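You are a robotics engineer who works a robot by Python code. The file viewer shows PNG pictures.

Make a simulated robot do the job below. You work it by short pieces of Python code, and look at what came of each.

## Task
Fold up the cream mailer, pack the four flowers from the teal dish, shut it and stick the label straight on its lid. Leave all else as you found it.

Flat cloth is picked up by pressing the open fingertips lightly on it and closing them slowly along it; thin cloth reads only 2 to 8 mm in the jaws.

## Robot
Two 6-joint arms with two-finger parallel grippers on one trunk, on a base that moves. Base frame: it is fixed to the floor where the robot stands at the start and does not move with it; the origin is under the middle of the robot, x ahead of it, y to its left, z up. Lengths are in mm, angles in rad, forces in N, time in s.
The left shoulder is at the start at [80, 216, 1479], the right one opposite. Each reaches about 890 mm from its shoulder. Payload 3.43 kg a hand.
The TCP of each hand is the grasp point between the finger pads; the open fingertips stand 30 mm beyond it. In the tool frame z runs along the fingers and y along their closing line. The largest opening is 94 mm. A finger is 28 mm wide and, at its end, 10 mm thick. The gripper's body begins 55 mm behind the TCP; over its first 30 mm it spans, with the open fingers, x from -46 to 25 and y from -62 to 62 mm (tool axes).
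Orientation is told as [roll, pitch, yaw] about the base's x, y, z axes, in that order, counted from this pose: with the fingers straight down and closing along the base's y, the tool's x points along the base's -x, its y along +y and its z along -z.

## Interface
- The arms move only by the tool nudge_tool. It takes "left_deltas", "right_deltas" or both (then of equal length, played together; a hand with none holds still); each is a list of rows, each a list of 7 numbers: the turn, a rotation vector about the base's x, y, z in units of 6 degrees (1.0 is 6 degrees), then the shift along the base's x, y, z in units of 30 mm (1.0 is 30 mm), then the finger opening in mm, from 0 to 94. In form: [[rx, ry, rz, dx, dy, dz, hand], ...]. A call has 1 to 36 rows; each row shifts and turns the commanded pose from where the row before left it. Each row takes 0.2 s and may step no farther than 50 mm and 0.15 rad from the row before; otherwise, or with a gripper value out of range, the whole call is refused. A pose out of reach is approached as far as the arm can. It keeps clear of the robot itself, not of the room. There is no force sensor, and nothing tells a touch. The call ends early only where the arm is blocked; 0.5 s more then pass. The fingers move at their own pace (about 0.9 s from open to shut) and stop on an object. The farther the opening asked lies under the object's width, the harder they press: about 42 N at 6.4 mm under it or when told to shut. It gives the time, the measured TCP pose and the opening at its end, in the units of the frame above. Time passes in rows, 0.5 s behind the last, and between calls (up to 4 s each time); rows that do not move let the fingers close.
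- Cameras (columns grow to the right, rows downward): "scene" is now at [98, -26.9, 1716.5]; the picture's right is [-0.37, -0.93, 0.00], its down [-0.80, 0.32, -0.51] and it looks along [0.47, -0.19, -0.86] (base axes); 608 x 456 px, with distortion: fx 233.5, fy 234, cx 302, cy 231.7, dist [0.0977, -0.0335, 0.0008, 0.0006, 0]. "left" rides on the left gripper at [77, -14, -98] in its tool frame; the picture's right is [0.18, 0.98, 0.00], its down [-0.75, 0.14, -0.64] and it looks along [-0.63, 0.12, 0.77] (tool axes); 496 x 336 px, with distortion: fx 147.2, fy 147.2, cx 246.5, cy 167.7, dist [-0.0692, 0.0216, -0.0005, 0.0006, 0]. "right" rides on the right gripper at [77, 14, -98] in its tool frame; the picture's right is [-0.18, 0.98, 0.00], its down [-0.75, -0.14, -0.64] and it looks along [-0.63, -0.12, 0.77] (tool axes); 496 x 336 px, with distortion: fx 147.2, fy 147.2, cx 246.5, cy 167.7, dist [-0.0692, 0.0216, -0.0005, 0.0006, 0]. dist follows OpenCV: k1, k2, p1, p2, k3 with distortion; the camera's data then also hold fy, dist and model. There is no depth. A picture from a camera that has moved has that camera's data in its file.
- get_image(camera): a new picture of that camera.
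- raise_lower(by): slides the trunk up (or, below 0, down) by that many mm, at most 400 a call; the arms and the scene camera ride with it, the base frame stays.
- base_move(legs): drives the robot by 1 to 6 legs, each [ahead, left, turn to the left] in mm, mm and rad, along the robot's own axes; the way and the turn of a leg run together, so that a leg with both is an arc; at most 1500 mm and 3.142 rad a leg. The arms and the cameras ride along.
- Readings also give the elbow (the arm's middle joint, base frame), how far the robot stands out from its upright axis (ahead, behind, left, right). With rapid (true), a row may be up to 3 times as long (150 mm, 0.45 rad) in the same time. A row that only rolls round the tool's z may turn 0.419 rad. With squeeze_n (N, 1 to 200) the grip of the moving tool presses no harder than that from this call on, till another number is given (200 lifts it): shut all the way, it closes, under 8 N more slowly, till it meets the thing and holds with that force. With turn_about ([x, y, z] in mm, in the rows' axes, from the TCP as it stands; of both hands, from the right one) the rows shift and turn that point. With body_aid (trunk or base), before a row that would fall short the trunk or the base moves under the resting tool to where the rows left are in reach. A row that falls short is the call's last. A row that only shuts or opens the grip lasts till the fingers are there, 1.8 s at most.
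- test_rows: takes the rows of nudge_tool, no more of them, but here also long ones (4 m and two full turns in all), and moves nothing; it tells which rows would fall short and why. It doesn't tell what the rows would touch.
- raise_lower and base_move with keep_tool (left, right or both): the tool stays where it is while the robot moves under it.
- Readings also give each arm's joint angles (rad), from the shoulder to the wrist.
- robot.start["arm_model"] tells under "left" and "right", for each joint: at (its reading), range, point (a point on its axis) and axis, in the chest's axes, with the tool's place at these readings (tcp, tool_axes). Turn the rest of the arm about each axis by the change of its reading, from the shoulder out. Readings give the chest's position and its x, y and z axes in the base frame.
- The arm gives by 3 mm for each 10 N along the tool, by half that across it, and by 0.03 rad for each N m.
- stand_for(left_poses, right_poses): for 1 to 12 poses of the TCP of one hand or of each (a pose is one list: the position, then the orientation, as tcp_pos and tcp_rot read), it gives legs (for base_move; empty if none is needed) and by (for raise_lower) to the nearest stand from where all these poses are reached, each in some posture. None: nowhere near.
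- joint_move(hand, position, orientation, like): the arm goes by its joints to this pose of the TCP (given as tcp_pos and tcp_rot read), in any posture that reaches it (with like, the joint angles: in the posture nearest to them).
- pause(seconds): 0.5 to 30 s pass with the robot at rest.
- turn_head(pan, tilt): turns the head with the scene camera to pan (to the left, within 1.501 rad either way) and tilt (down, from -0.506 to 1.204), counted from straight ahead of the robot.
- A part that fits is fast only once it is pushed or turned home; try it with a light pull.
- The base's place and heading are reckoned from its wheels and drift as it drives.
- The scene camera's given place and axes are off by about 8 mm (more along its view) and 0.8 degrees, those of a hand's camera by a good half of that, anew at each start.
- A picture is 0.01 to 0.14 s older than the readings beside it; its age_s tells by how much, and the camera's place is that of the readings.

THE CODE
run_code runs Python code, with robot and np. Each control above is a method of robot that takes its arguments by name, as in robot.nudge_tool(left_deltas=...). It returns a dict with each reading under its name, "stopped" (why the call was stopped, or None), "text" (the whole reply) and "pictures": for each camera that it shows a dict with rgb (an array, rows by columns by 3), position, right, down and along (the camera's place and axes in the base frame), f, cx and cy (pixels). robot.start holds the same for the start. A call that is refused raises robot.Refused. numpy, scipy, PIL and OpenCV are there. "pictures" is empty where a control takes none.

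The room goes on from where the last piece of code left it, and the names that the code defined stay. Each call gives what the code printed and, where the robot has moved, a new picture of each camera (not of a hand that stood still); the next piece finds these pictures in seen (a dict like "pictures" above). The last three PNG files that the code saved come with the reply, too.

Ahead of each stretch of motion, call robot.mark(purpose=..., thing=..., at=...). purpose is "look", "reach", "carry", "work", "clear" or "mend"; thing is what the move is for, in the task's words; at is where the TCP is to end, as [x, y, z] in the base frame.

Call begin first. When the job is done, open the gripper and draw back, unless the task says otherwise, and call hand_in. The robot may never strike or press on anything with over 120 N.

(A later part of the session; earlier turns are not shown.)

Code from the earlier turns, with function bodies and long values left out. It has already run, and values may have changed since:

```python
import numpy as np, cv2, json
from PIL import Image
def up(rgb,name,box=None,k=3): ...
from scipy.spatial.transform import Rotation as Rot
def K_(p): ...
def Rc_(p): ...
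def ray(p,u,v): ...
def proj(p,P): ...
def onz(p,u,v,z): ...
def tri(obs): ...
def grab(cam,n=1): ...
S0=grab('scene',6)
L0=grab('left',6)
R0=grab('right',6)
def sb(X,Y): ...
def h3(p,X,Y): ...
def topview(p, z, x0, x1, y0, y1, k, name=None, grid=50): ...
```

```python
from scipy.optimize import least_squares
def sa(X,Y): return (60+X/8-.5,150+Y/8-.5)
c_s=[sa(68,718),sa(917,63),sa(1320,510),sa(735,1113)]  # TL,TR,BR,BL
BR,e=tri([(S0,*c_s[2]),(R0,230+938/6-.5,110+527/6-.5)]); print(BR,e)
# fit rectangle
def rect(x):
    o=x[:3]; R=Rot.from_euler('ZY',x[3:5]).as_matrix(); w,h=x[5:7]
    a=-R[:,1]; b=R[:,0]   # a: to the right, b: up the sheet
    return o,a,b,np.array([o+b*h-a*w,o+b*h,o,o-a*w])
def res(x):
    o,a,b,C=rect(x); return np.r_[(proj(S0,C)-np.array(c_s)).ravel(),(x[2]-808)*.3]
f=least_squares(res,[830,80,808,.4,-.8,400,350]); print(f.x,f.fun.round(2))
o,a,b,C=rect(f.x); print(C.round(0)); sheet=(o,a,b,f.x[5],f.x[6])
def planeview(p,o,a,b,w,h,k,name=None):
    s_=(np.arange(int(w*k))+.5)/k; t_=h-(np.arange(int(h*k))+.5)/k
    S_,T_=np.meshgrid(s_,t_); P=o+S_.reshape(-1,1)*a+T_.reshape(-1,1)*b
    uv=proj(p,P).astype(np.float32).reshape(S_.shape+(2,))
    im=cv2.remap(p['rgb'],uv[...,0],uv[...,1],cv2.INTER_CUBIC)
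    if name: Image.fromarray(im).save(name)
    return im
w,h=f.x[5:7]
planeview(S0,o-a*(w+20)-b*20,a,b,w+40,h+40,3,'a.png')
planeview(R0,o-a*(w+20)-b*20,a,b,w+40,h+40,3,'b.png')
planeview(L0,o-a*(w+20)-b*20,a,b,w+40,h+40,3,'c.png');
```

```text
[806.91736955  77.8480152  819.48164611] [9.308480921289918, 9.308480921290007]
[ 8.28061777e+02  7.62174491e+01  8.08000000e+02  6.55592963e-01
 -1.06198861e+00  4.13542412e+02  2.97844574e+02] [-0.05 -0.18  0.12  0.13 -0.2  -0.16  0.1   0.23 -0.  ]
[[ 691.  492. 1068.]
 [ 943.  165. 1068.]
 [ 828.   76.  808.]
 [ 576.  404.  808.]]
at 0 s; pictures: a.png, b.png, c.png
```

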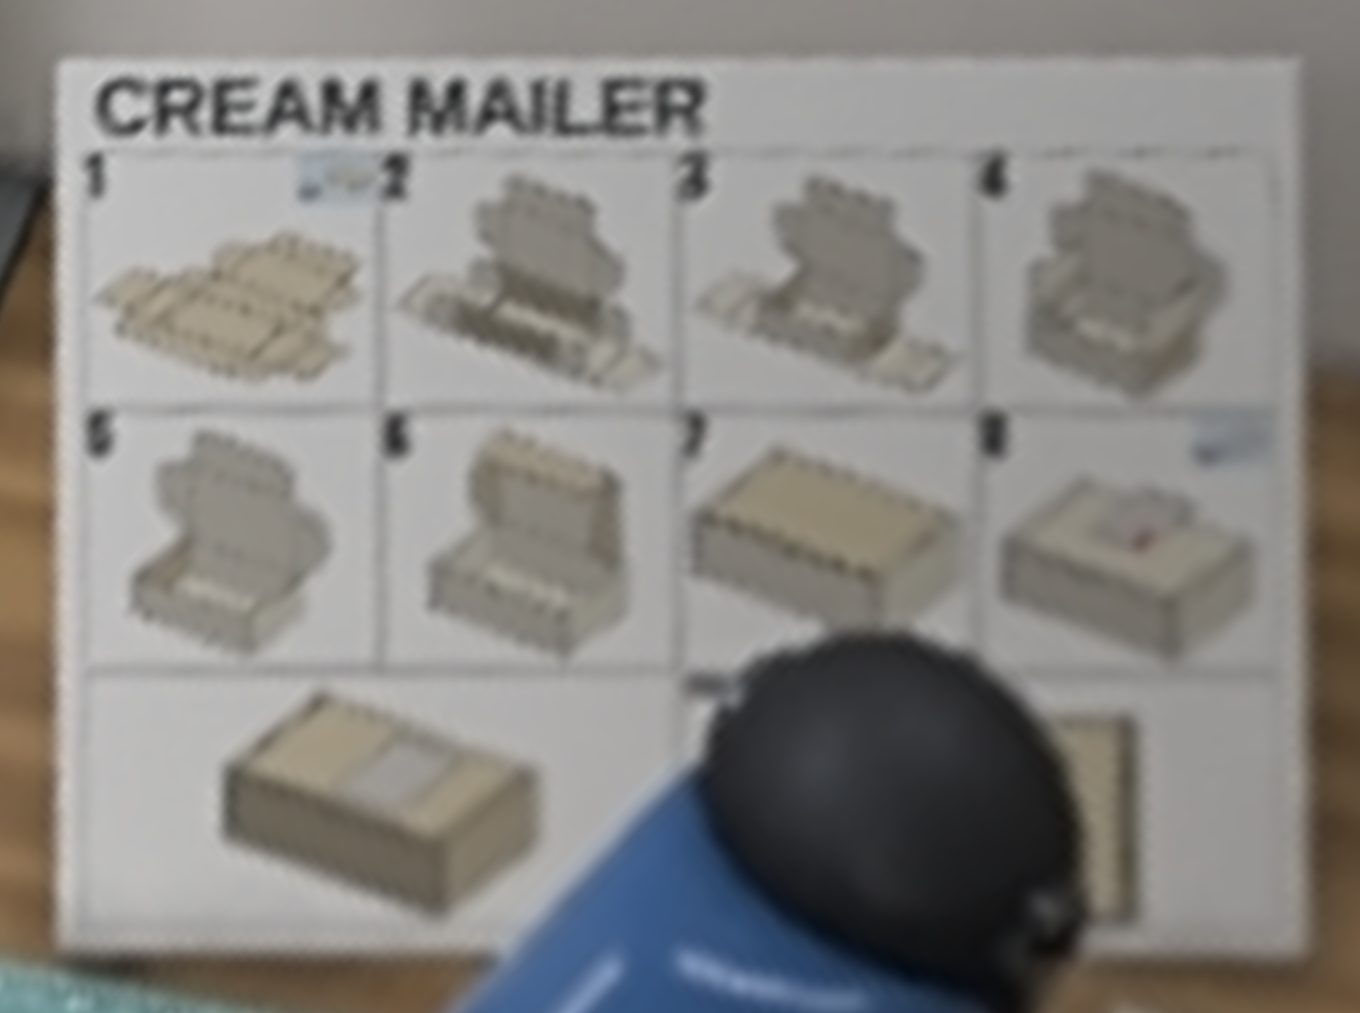

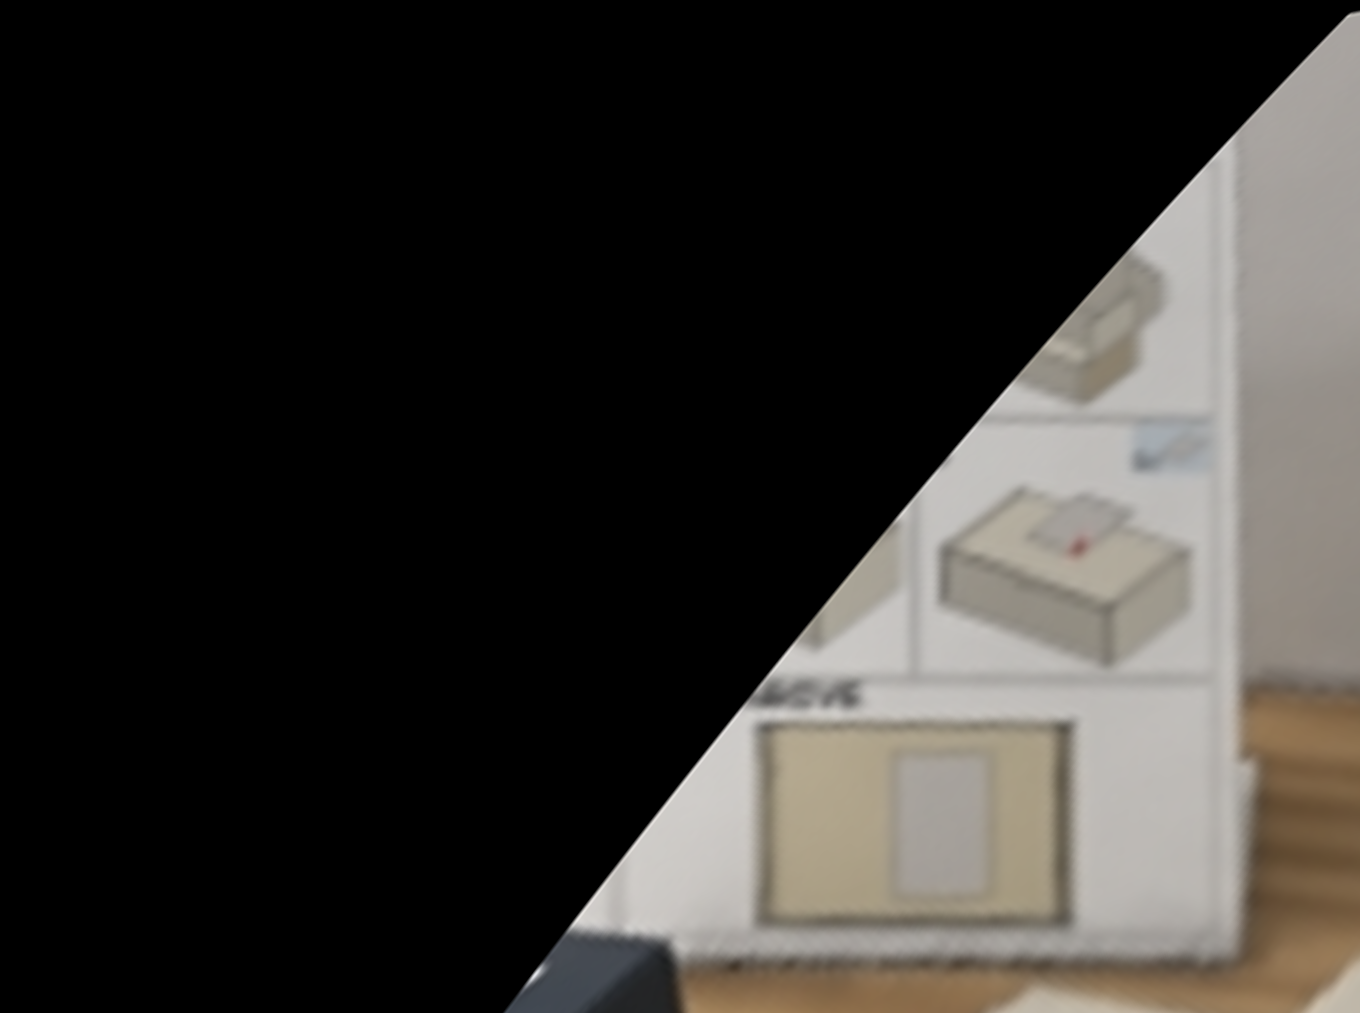

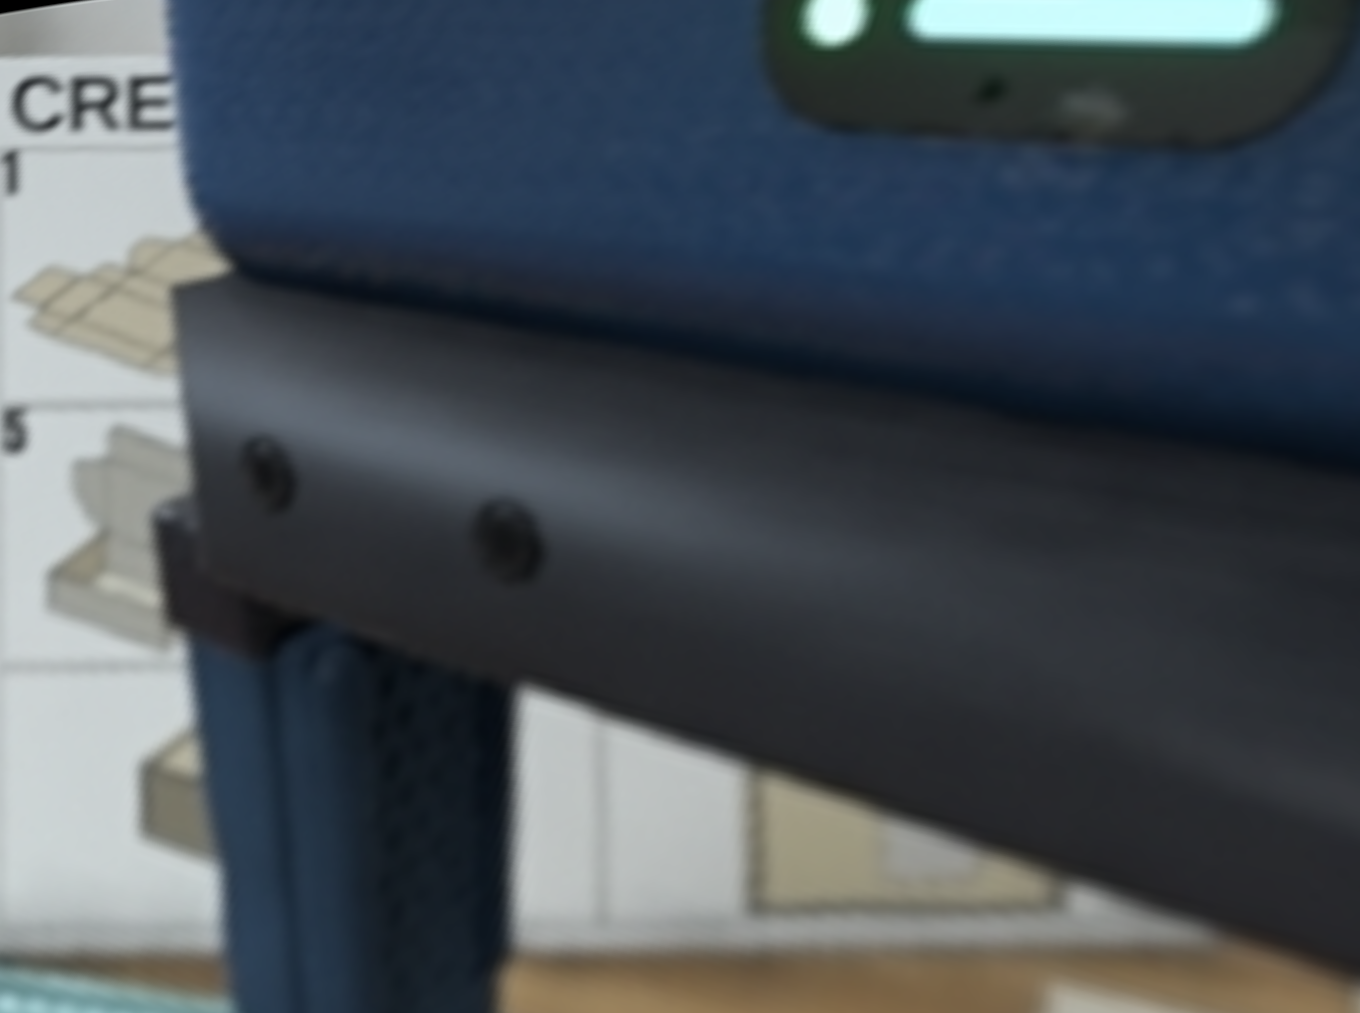

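```python
R_down=np.diag([-1.,1,-1])
def rpy2R(r): return Rot.from_euler('xyz',r).as_matrix()@R_down
def R2rpy(R): return Rot.from_matrix(R@R_down.T).as_euler('xyz')
st=robot.start
for side,p,nm in(('left',L0,'a.png'),('right',R0,'b.png')):
    P=np.array(st[side+'_tcp_pos']); R=rpy2R(st[side+'_tcp_rot'])
    print(side,(R.T@(p['position']-P)).round(2),(Rc_(p)@R).round(4))
    k=7
    im=planeview(p,P+R@np.array([14,-90,-70.]),R[:,1],R[:,2],180,120,k)
    im=np.clip((im/255.)**.6*255,0,255).astype(np.uint8)
    for y in range(-90,91,10):
        for z in range(-70,51,10):
            cv2.drawMarker(im,(int((y+90)*k),int((50-z)*k)),(255,255,0),0,5,1)
        cv2.putText(im,str(y),(int((y+90)*k)-10,14),0,.45,(255,0,0),1)
    for z in range(-70,51,10): cv2.putText(im,str(z),(2,int((50-z)*k)),0,.45,(255,0,0),1)
    Image.fromarray(im).save(nm)
up(np.clip((S0['rgb']/255.)**.6*255,0,255).astype(np.uint8),'c.png',(190,170,400,330),7)
```

```text
left [ 77.02 -15.13 -97.27] [[ 0.1832  0.9831  0.0017]
 [-0.7554  0.1419 -0.6397]
 [-0.6291  0.116   0.7686]]
right [  77.37   13.25 -100.3 ] [[-1.846e-01  9.828e-01 -5.000e-04]
 [-7.532e-01 -1.418e-01 -6.424e-01]
 [-6.314e-01 -1.182e-01  7.664e-01]]
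at 0 s; pictures: a.png, b.png, c.png
```

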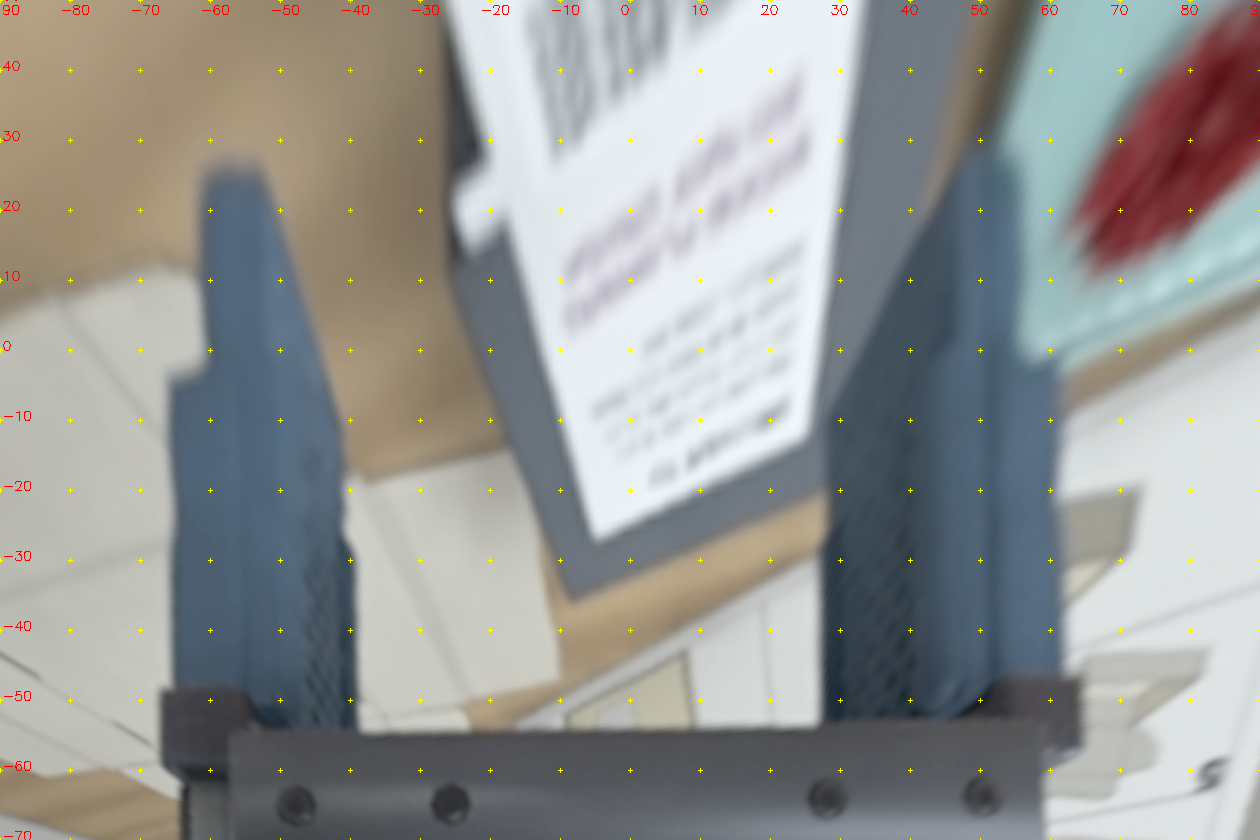

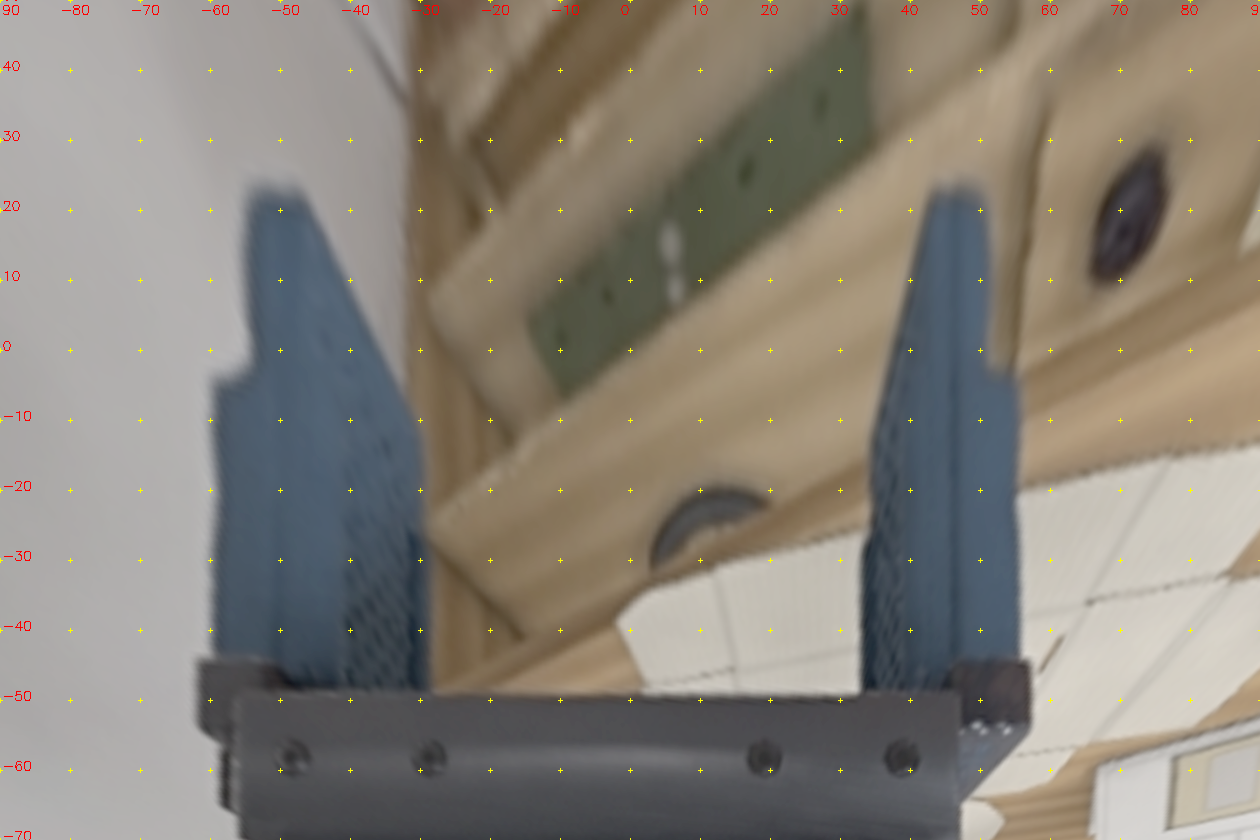

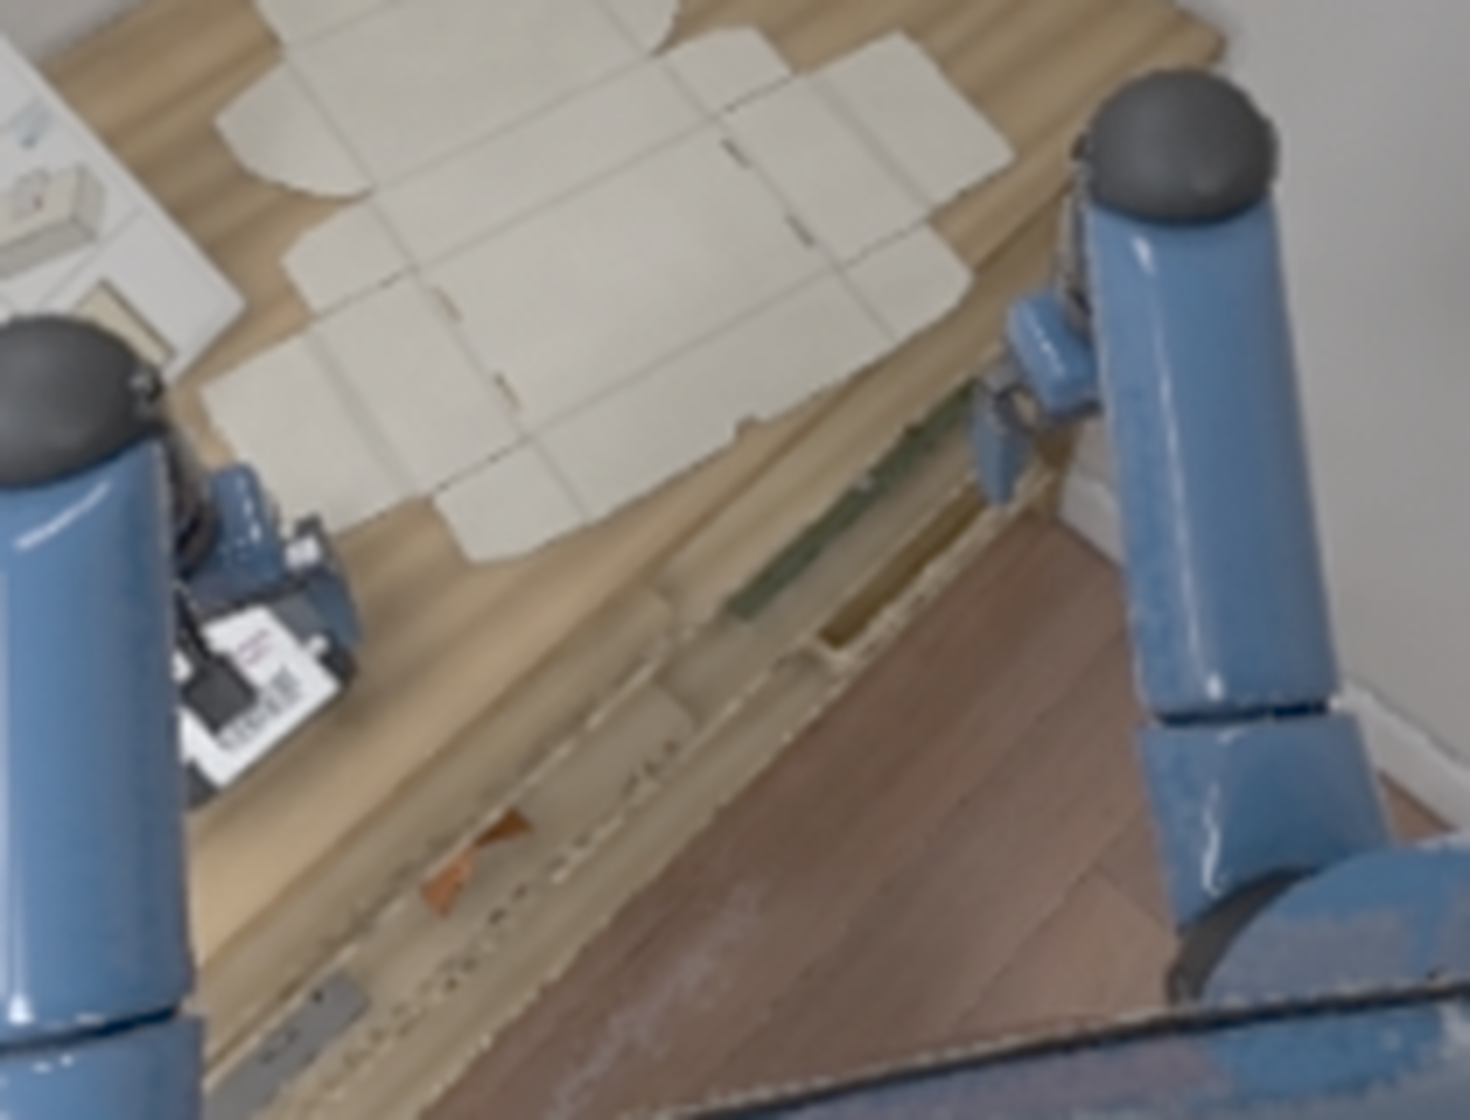

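```python
topview(R0,0,-100,900,-900,400,1.0,'a.png',100)
topview(S0,803,300,1400,-800,600,1.0,'b.png',100)
topview(S0,0,-100,900,-900,400,1.0,'c.png',100);
# table edge points
for (X,Y) in [(200,405),(400,320),(0,450)]:
    print('L edge',onz(L0,X/3-.5,Y/3-.5,803).round(0))
for (X,Y) in [(1488,180),(1000,410),(800,515),(620,605)]:
    print('R edge',onz(R0,X/3-.5,Y/3-.5,803).round(0))
print('base',[onz(R0,X/3,Y/3,z).round(0) for X,Y in[(770,35),(860,22)] for z in (0,100,200)])
print(tri([h3(R0,795,30),h3(L0,825,5)]))
```

```text
L edge [ 622. -269.  803.]
L edge [528. -96. 803.]
L edge [ 696. -435.  803.]
R edge [448.  99. 803.]
R edge [ 544. -132.  803.]
R edge [ 623. -295.  803.]
R edge [ 720. -505.  803.]
base [array([ 206., -218.,    0.]), array([ 219., -225.,  100.]), array([ 232., -233.,  200.]), array([219., -60.,   0.]), array([231., -82., 100.]), array([ 243., -104.,  200.])]
(array([  -16.73825398,   149.84807314, -1276.14994551]), [187.51140360784572, 187.51140360784572])
at 0 s; pictures: a.png, b.png, c.png
```

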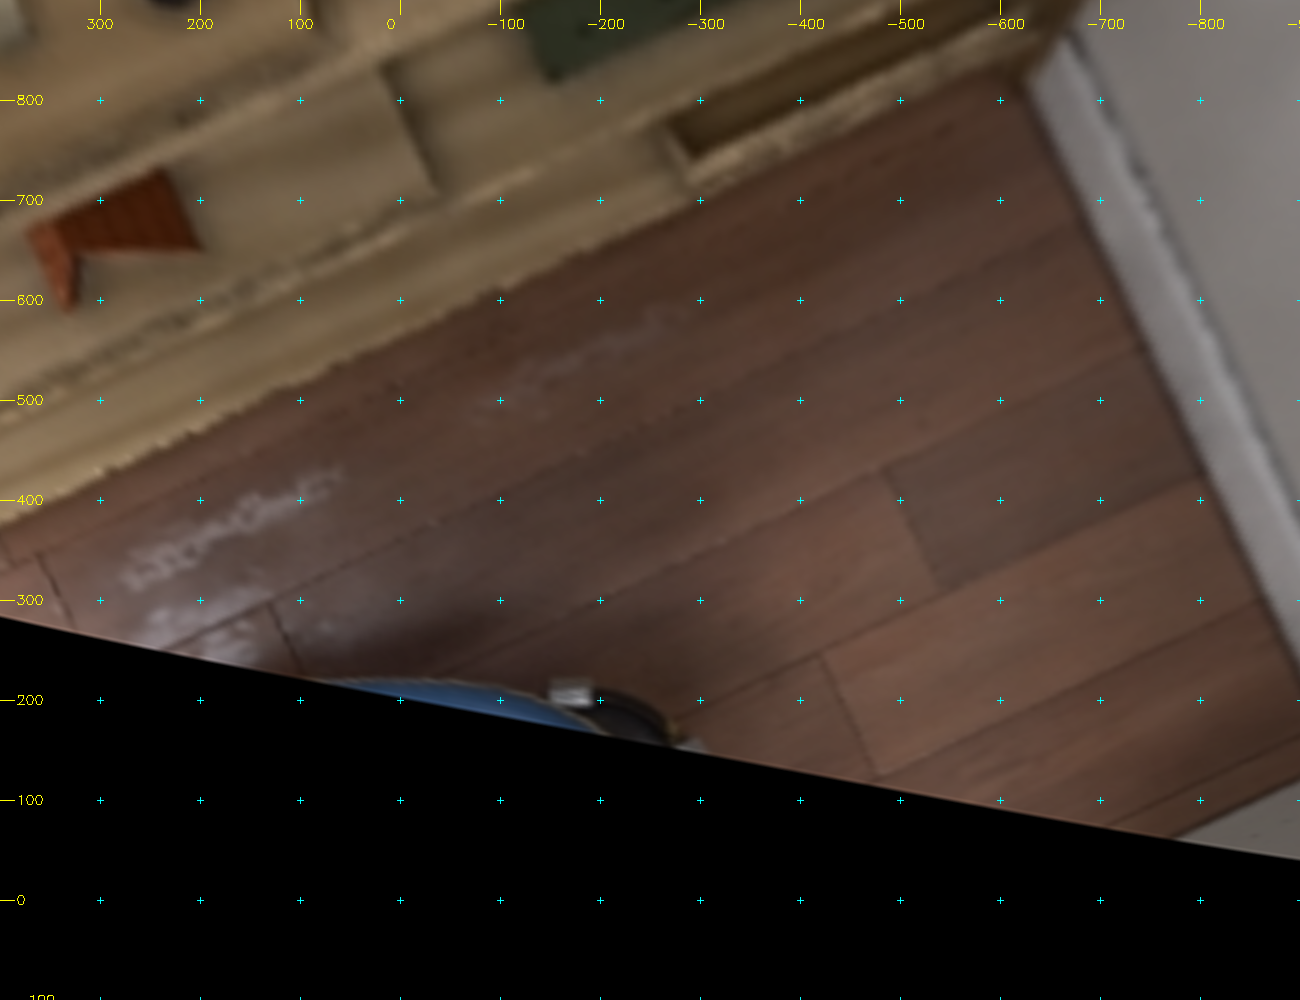

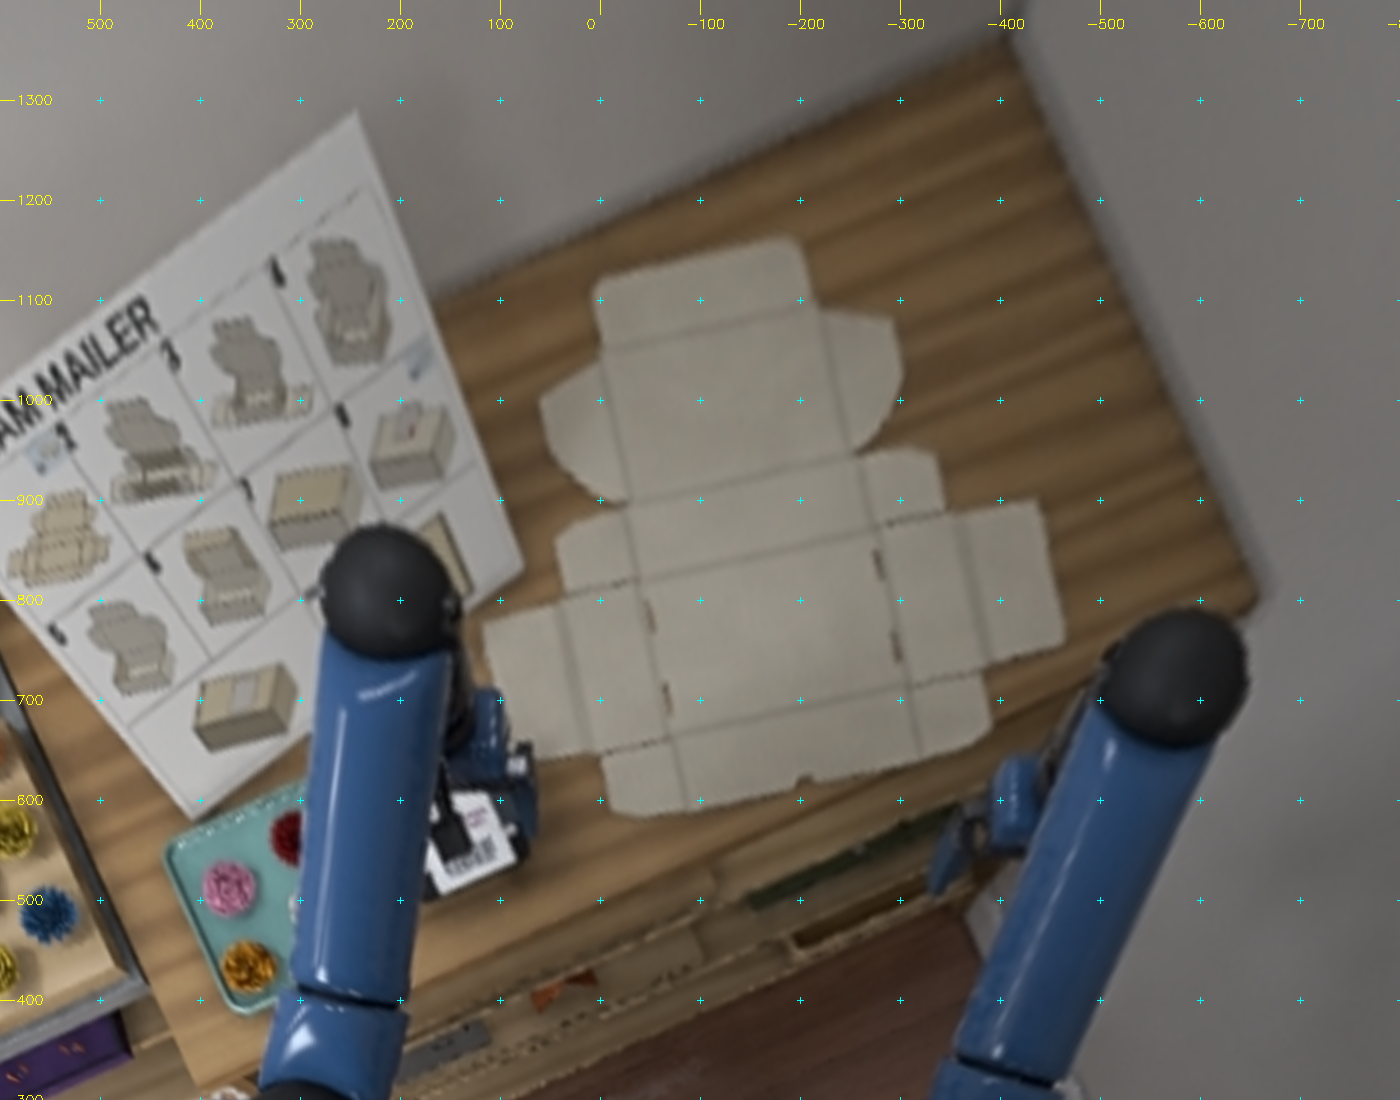

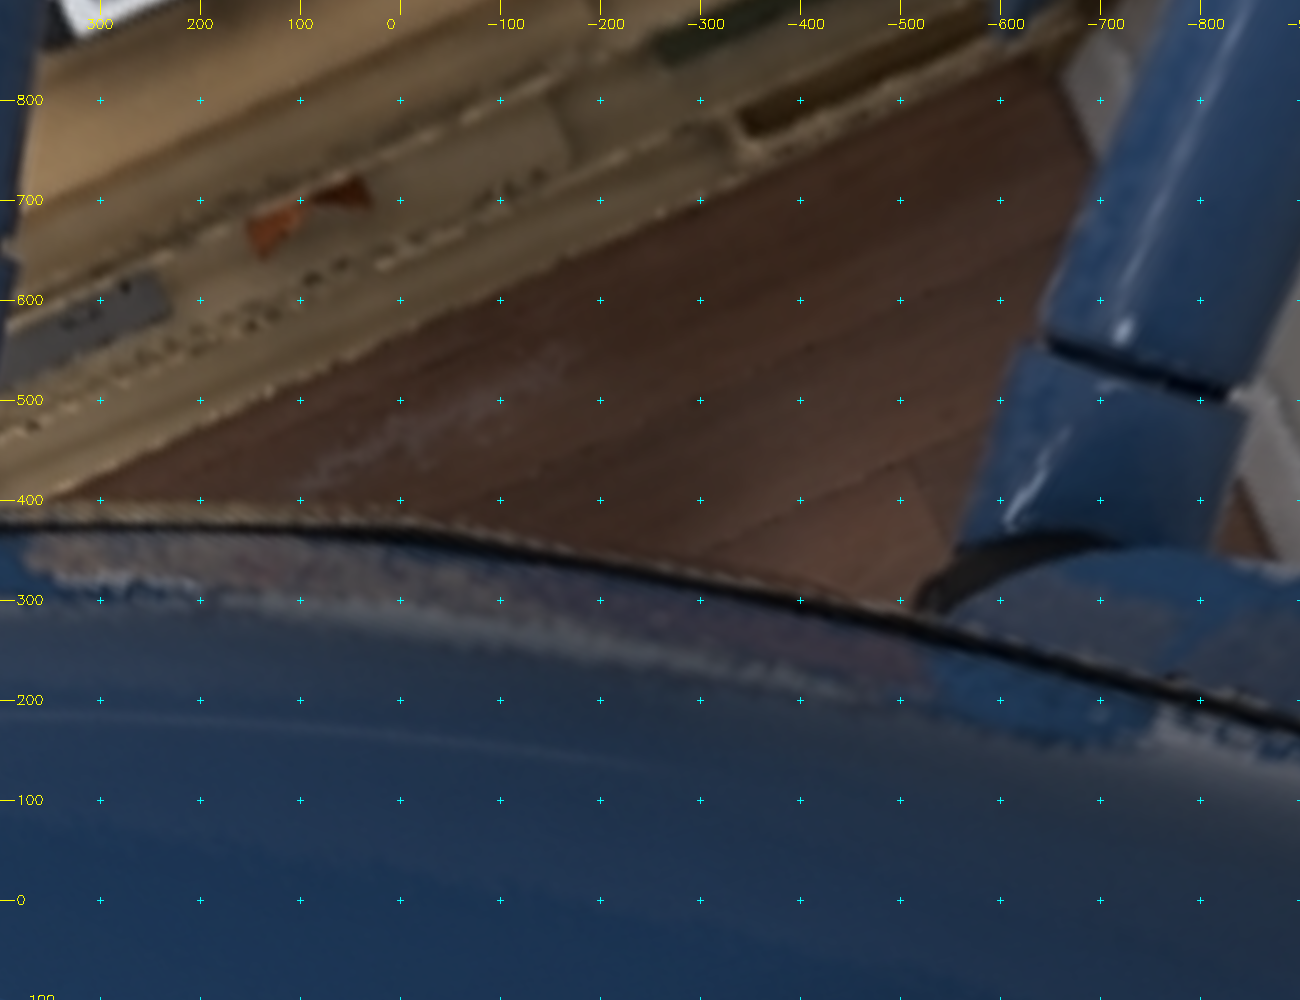

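```python
up(R0['rgb'],'a.png',(0,0,330,140),4.5)
up(L0['rgb'],'b.png',(0,0,400,140),3.7)
th=np.radians(24.7); nT=np.array([np.cos(th),np.sin(th),0]); tT=np.array([-np.sin(th),np.cos(th),0])
for X,Y in [(388,92),(410,50),(440,2),(650,390),(500,220)]:
    P=onz(R0,X/3-.5,Y/3-.5,0); print(P.round(0),(P@nT).round(0),(P@tT).round(0))
for X,Y in [(395,298),(150,0)]:
    P=onz(L0,X/3-.5,Y/3-.5,0); print(P.round(0),(P@nT).round(0),(P@tT).round(0))
```

```text
[ 142. -939.    0.] -264.0 -913.0
[ 102. -861.    0.] -268.0 -825.0
[  62. -772.    0.] -266.0 -727.0
[ 821. -636.    0.] 480.0 -921.0
[ 373. -837.    0.] -11.0 -916.0
[ 821. -660.    0.] 470.0 -943.0
[ 413. -889.    0.] 4.0 -980.0
at 0 s; pictures: a.png, b.png
```

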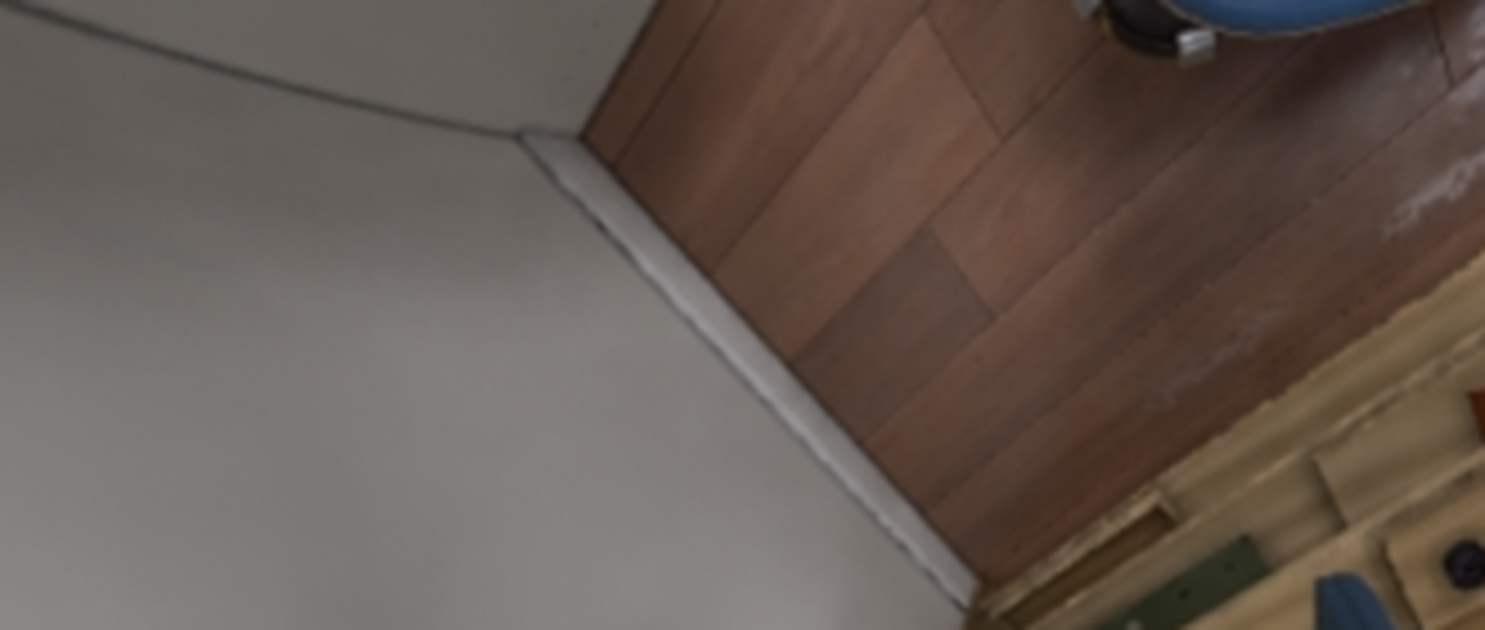

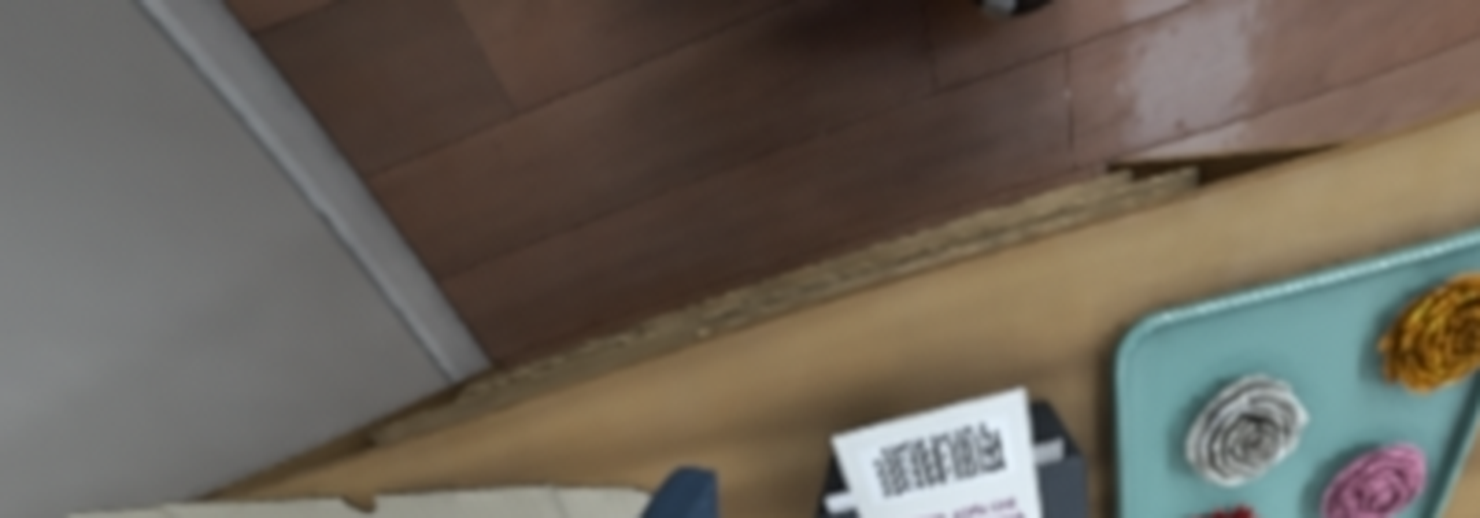

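```python
robot.mark(purpose="look",thing="the floor beside the cream mailer's table",at=[429.8,-313.1,1004.2])
r=robot.turn_head(pan=-1.5,tilt=0.75); print(r['text'])
S1=grab('scene',2)
up(np.clip((S1['rgb']/255.)**.7*255,0,255).astype(np.uint8),'a.png',None,2.4)
print(proj(S1,[-266*nT+t*tT+np.array([0,0,z]) for t in(-925,-700,-500,-300) for z in (0,1000,1600)]).round(0))
```

```text
t: 1.8
left_tcp_pos: [480.6, 123.7, 996.1]
left_tcp_rot: [0.001, -0.002, 0.001]
left_opening: 94.0
left_joint angles: [-0.227, 0.175, 0.0, 1.738, 0.0, -1.913, 0.227]
left_elbow: [175.4, 190.1, 1129.5]
right_tcp_pos: [429.8, -313.1, 1004.2]
right_tcp_rot: [0.0, 0.0, 0.002]
right_opening: 94.1
right_joint angles: [0.271, 0.054, 0.0, 1.922, 0.0, -1.974, -0.271]
right_elbow: [133.1, -229.4, 1119.7]
trunk travel left (down, up): [-811.0, 29.0]
robot x, y, heading: [-1.8, -0.5, 0.001]
stands out: [527.0, 332.0, 304.0, 375.0]
chest position: [0.2, 0.0, 1479.8]
chest axes: [[1.0, 0.0, -0.0002], [0.0, 1.0, 0.0], [0.0002, 0.0, 1.0]]
head pan, tilt: [-1.501, 0.752]
[[296. 320.]
 [292. 221.]
 [286.  69.]
 [307. 350.]
 [310. 254.]
 [316.  87.]
 [318. 382.]
 [331. 293.]
 [358. 112.]
 [332. 422.]
 [360. 349.]
 [441. 159.]]
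at 2 s; pictures: scene, a.png
```

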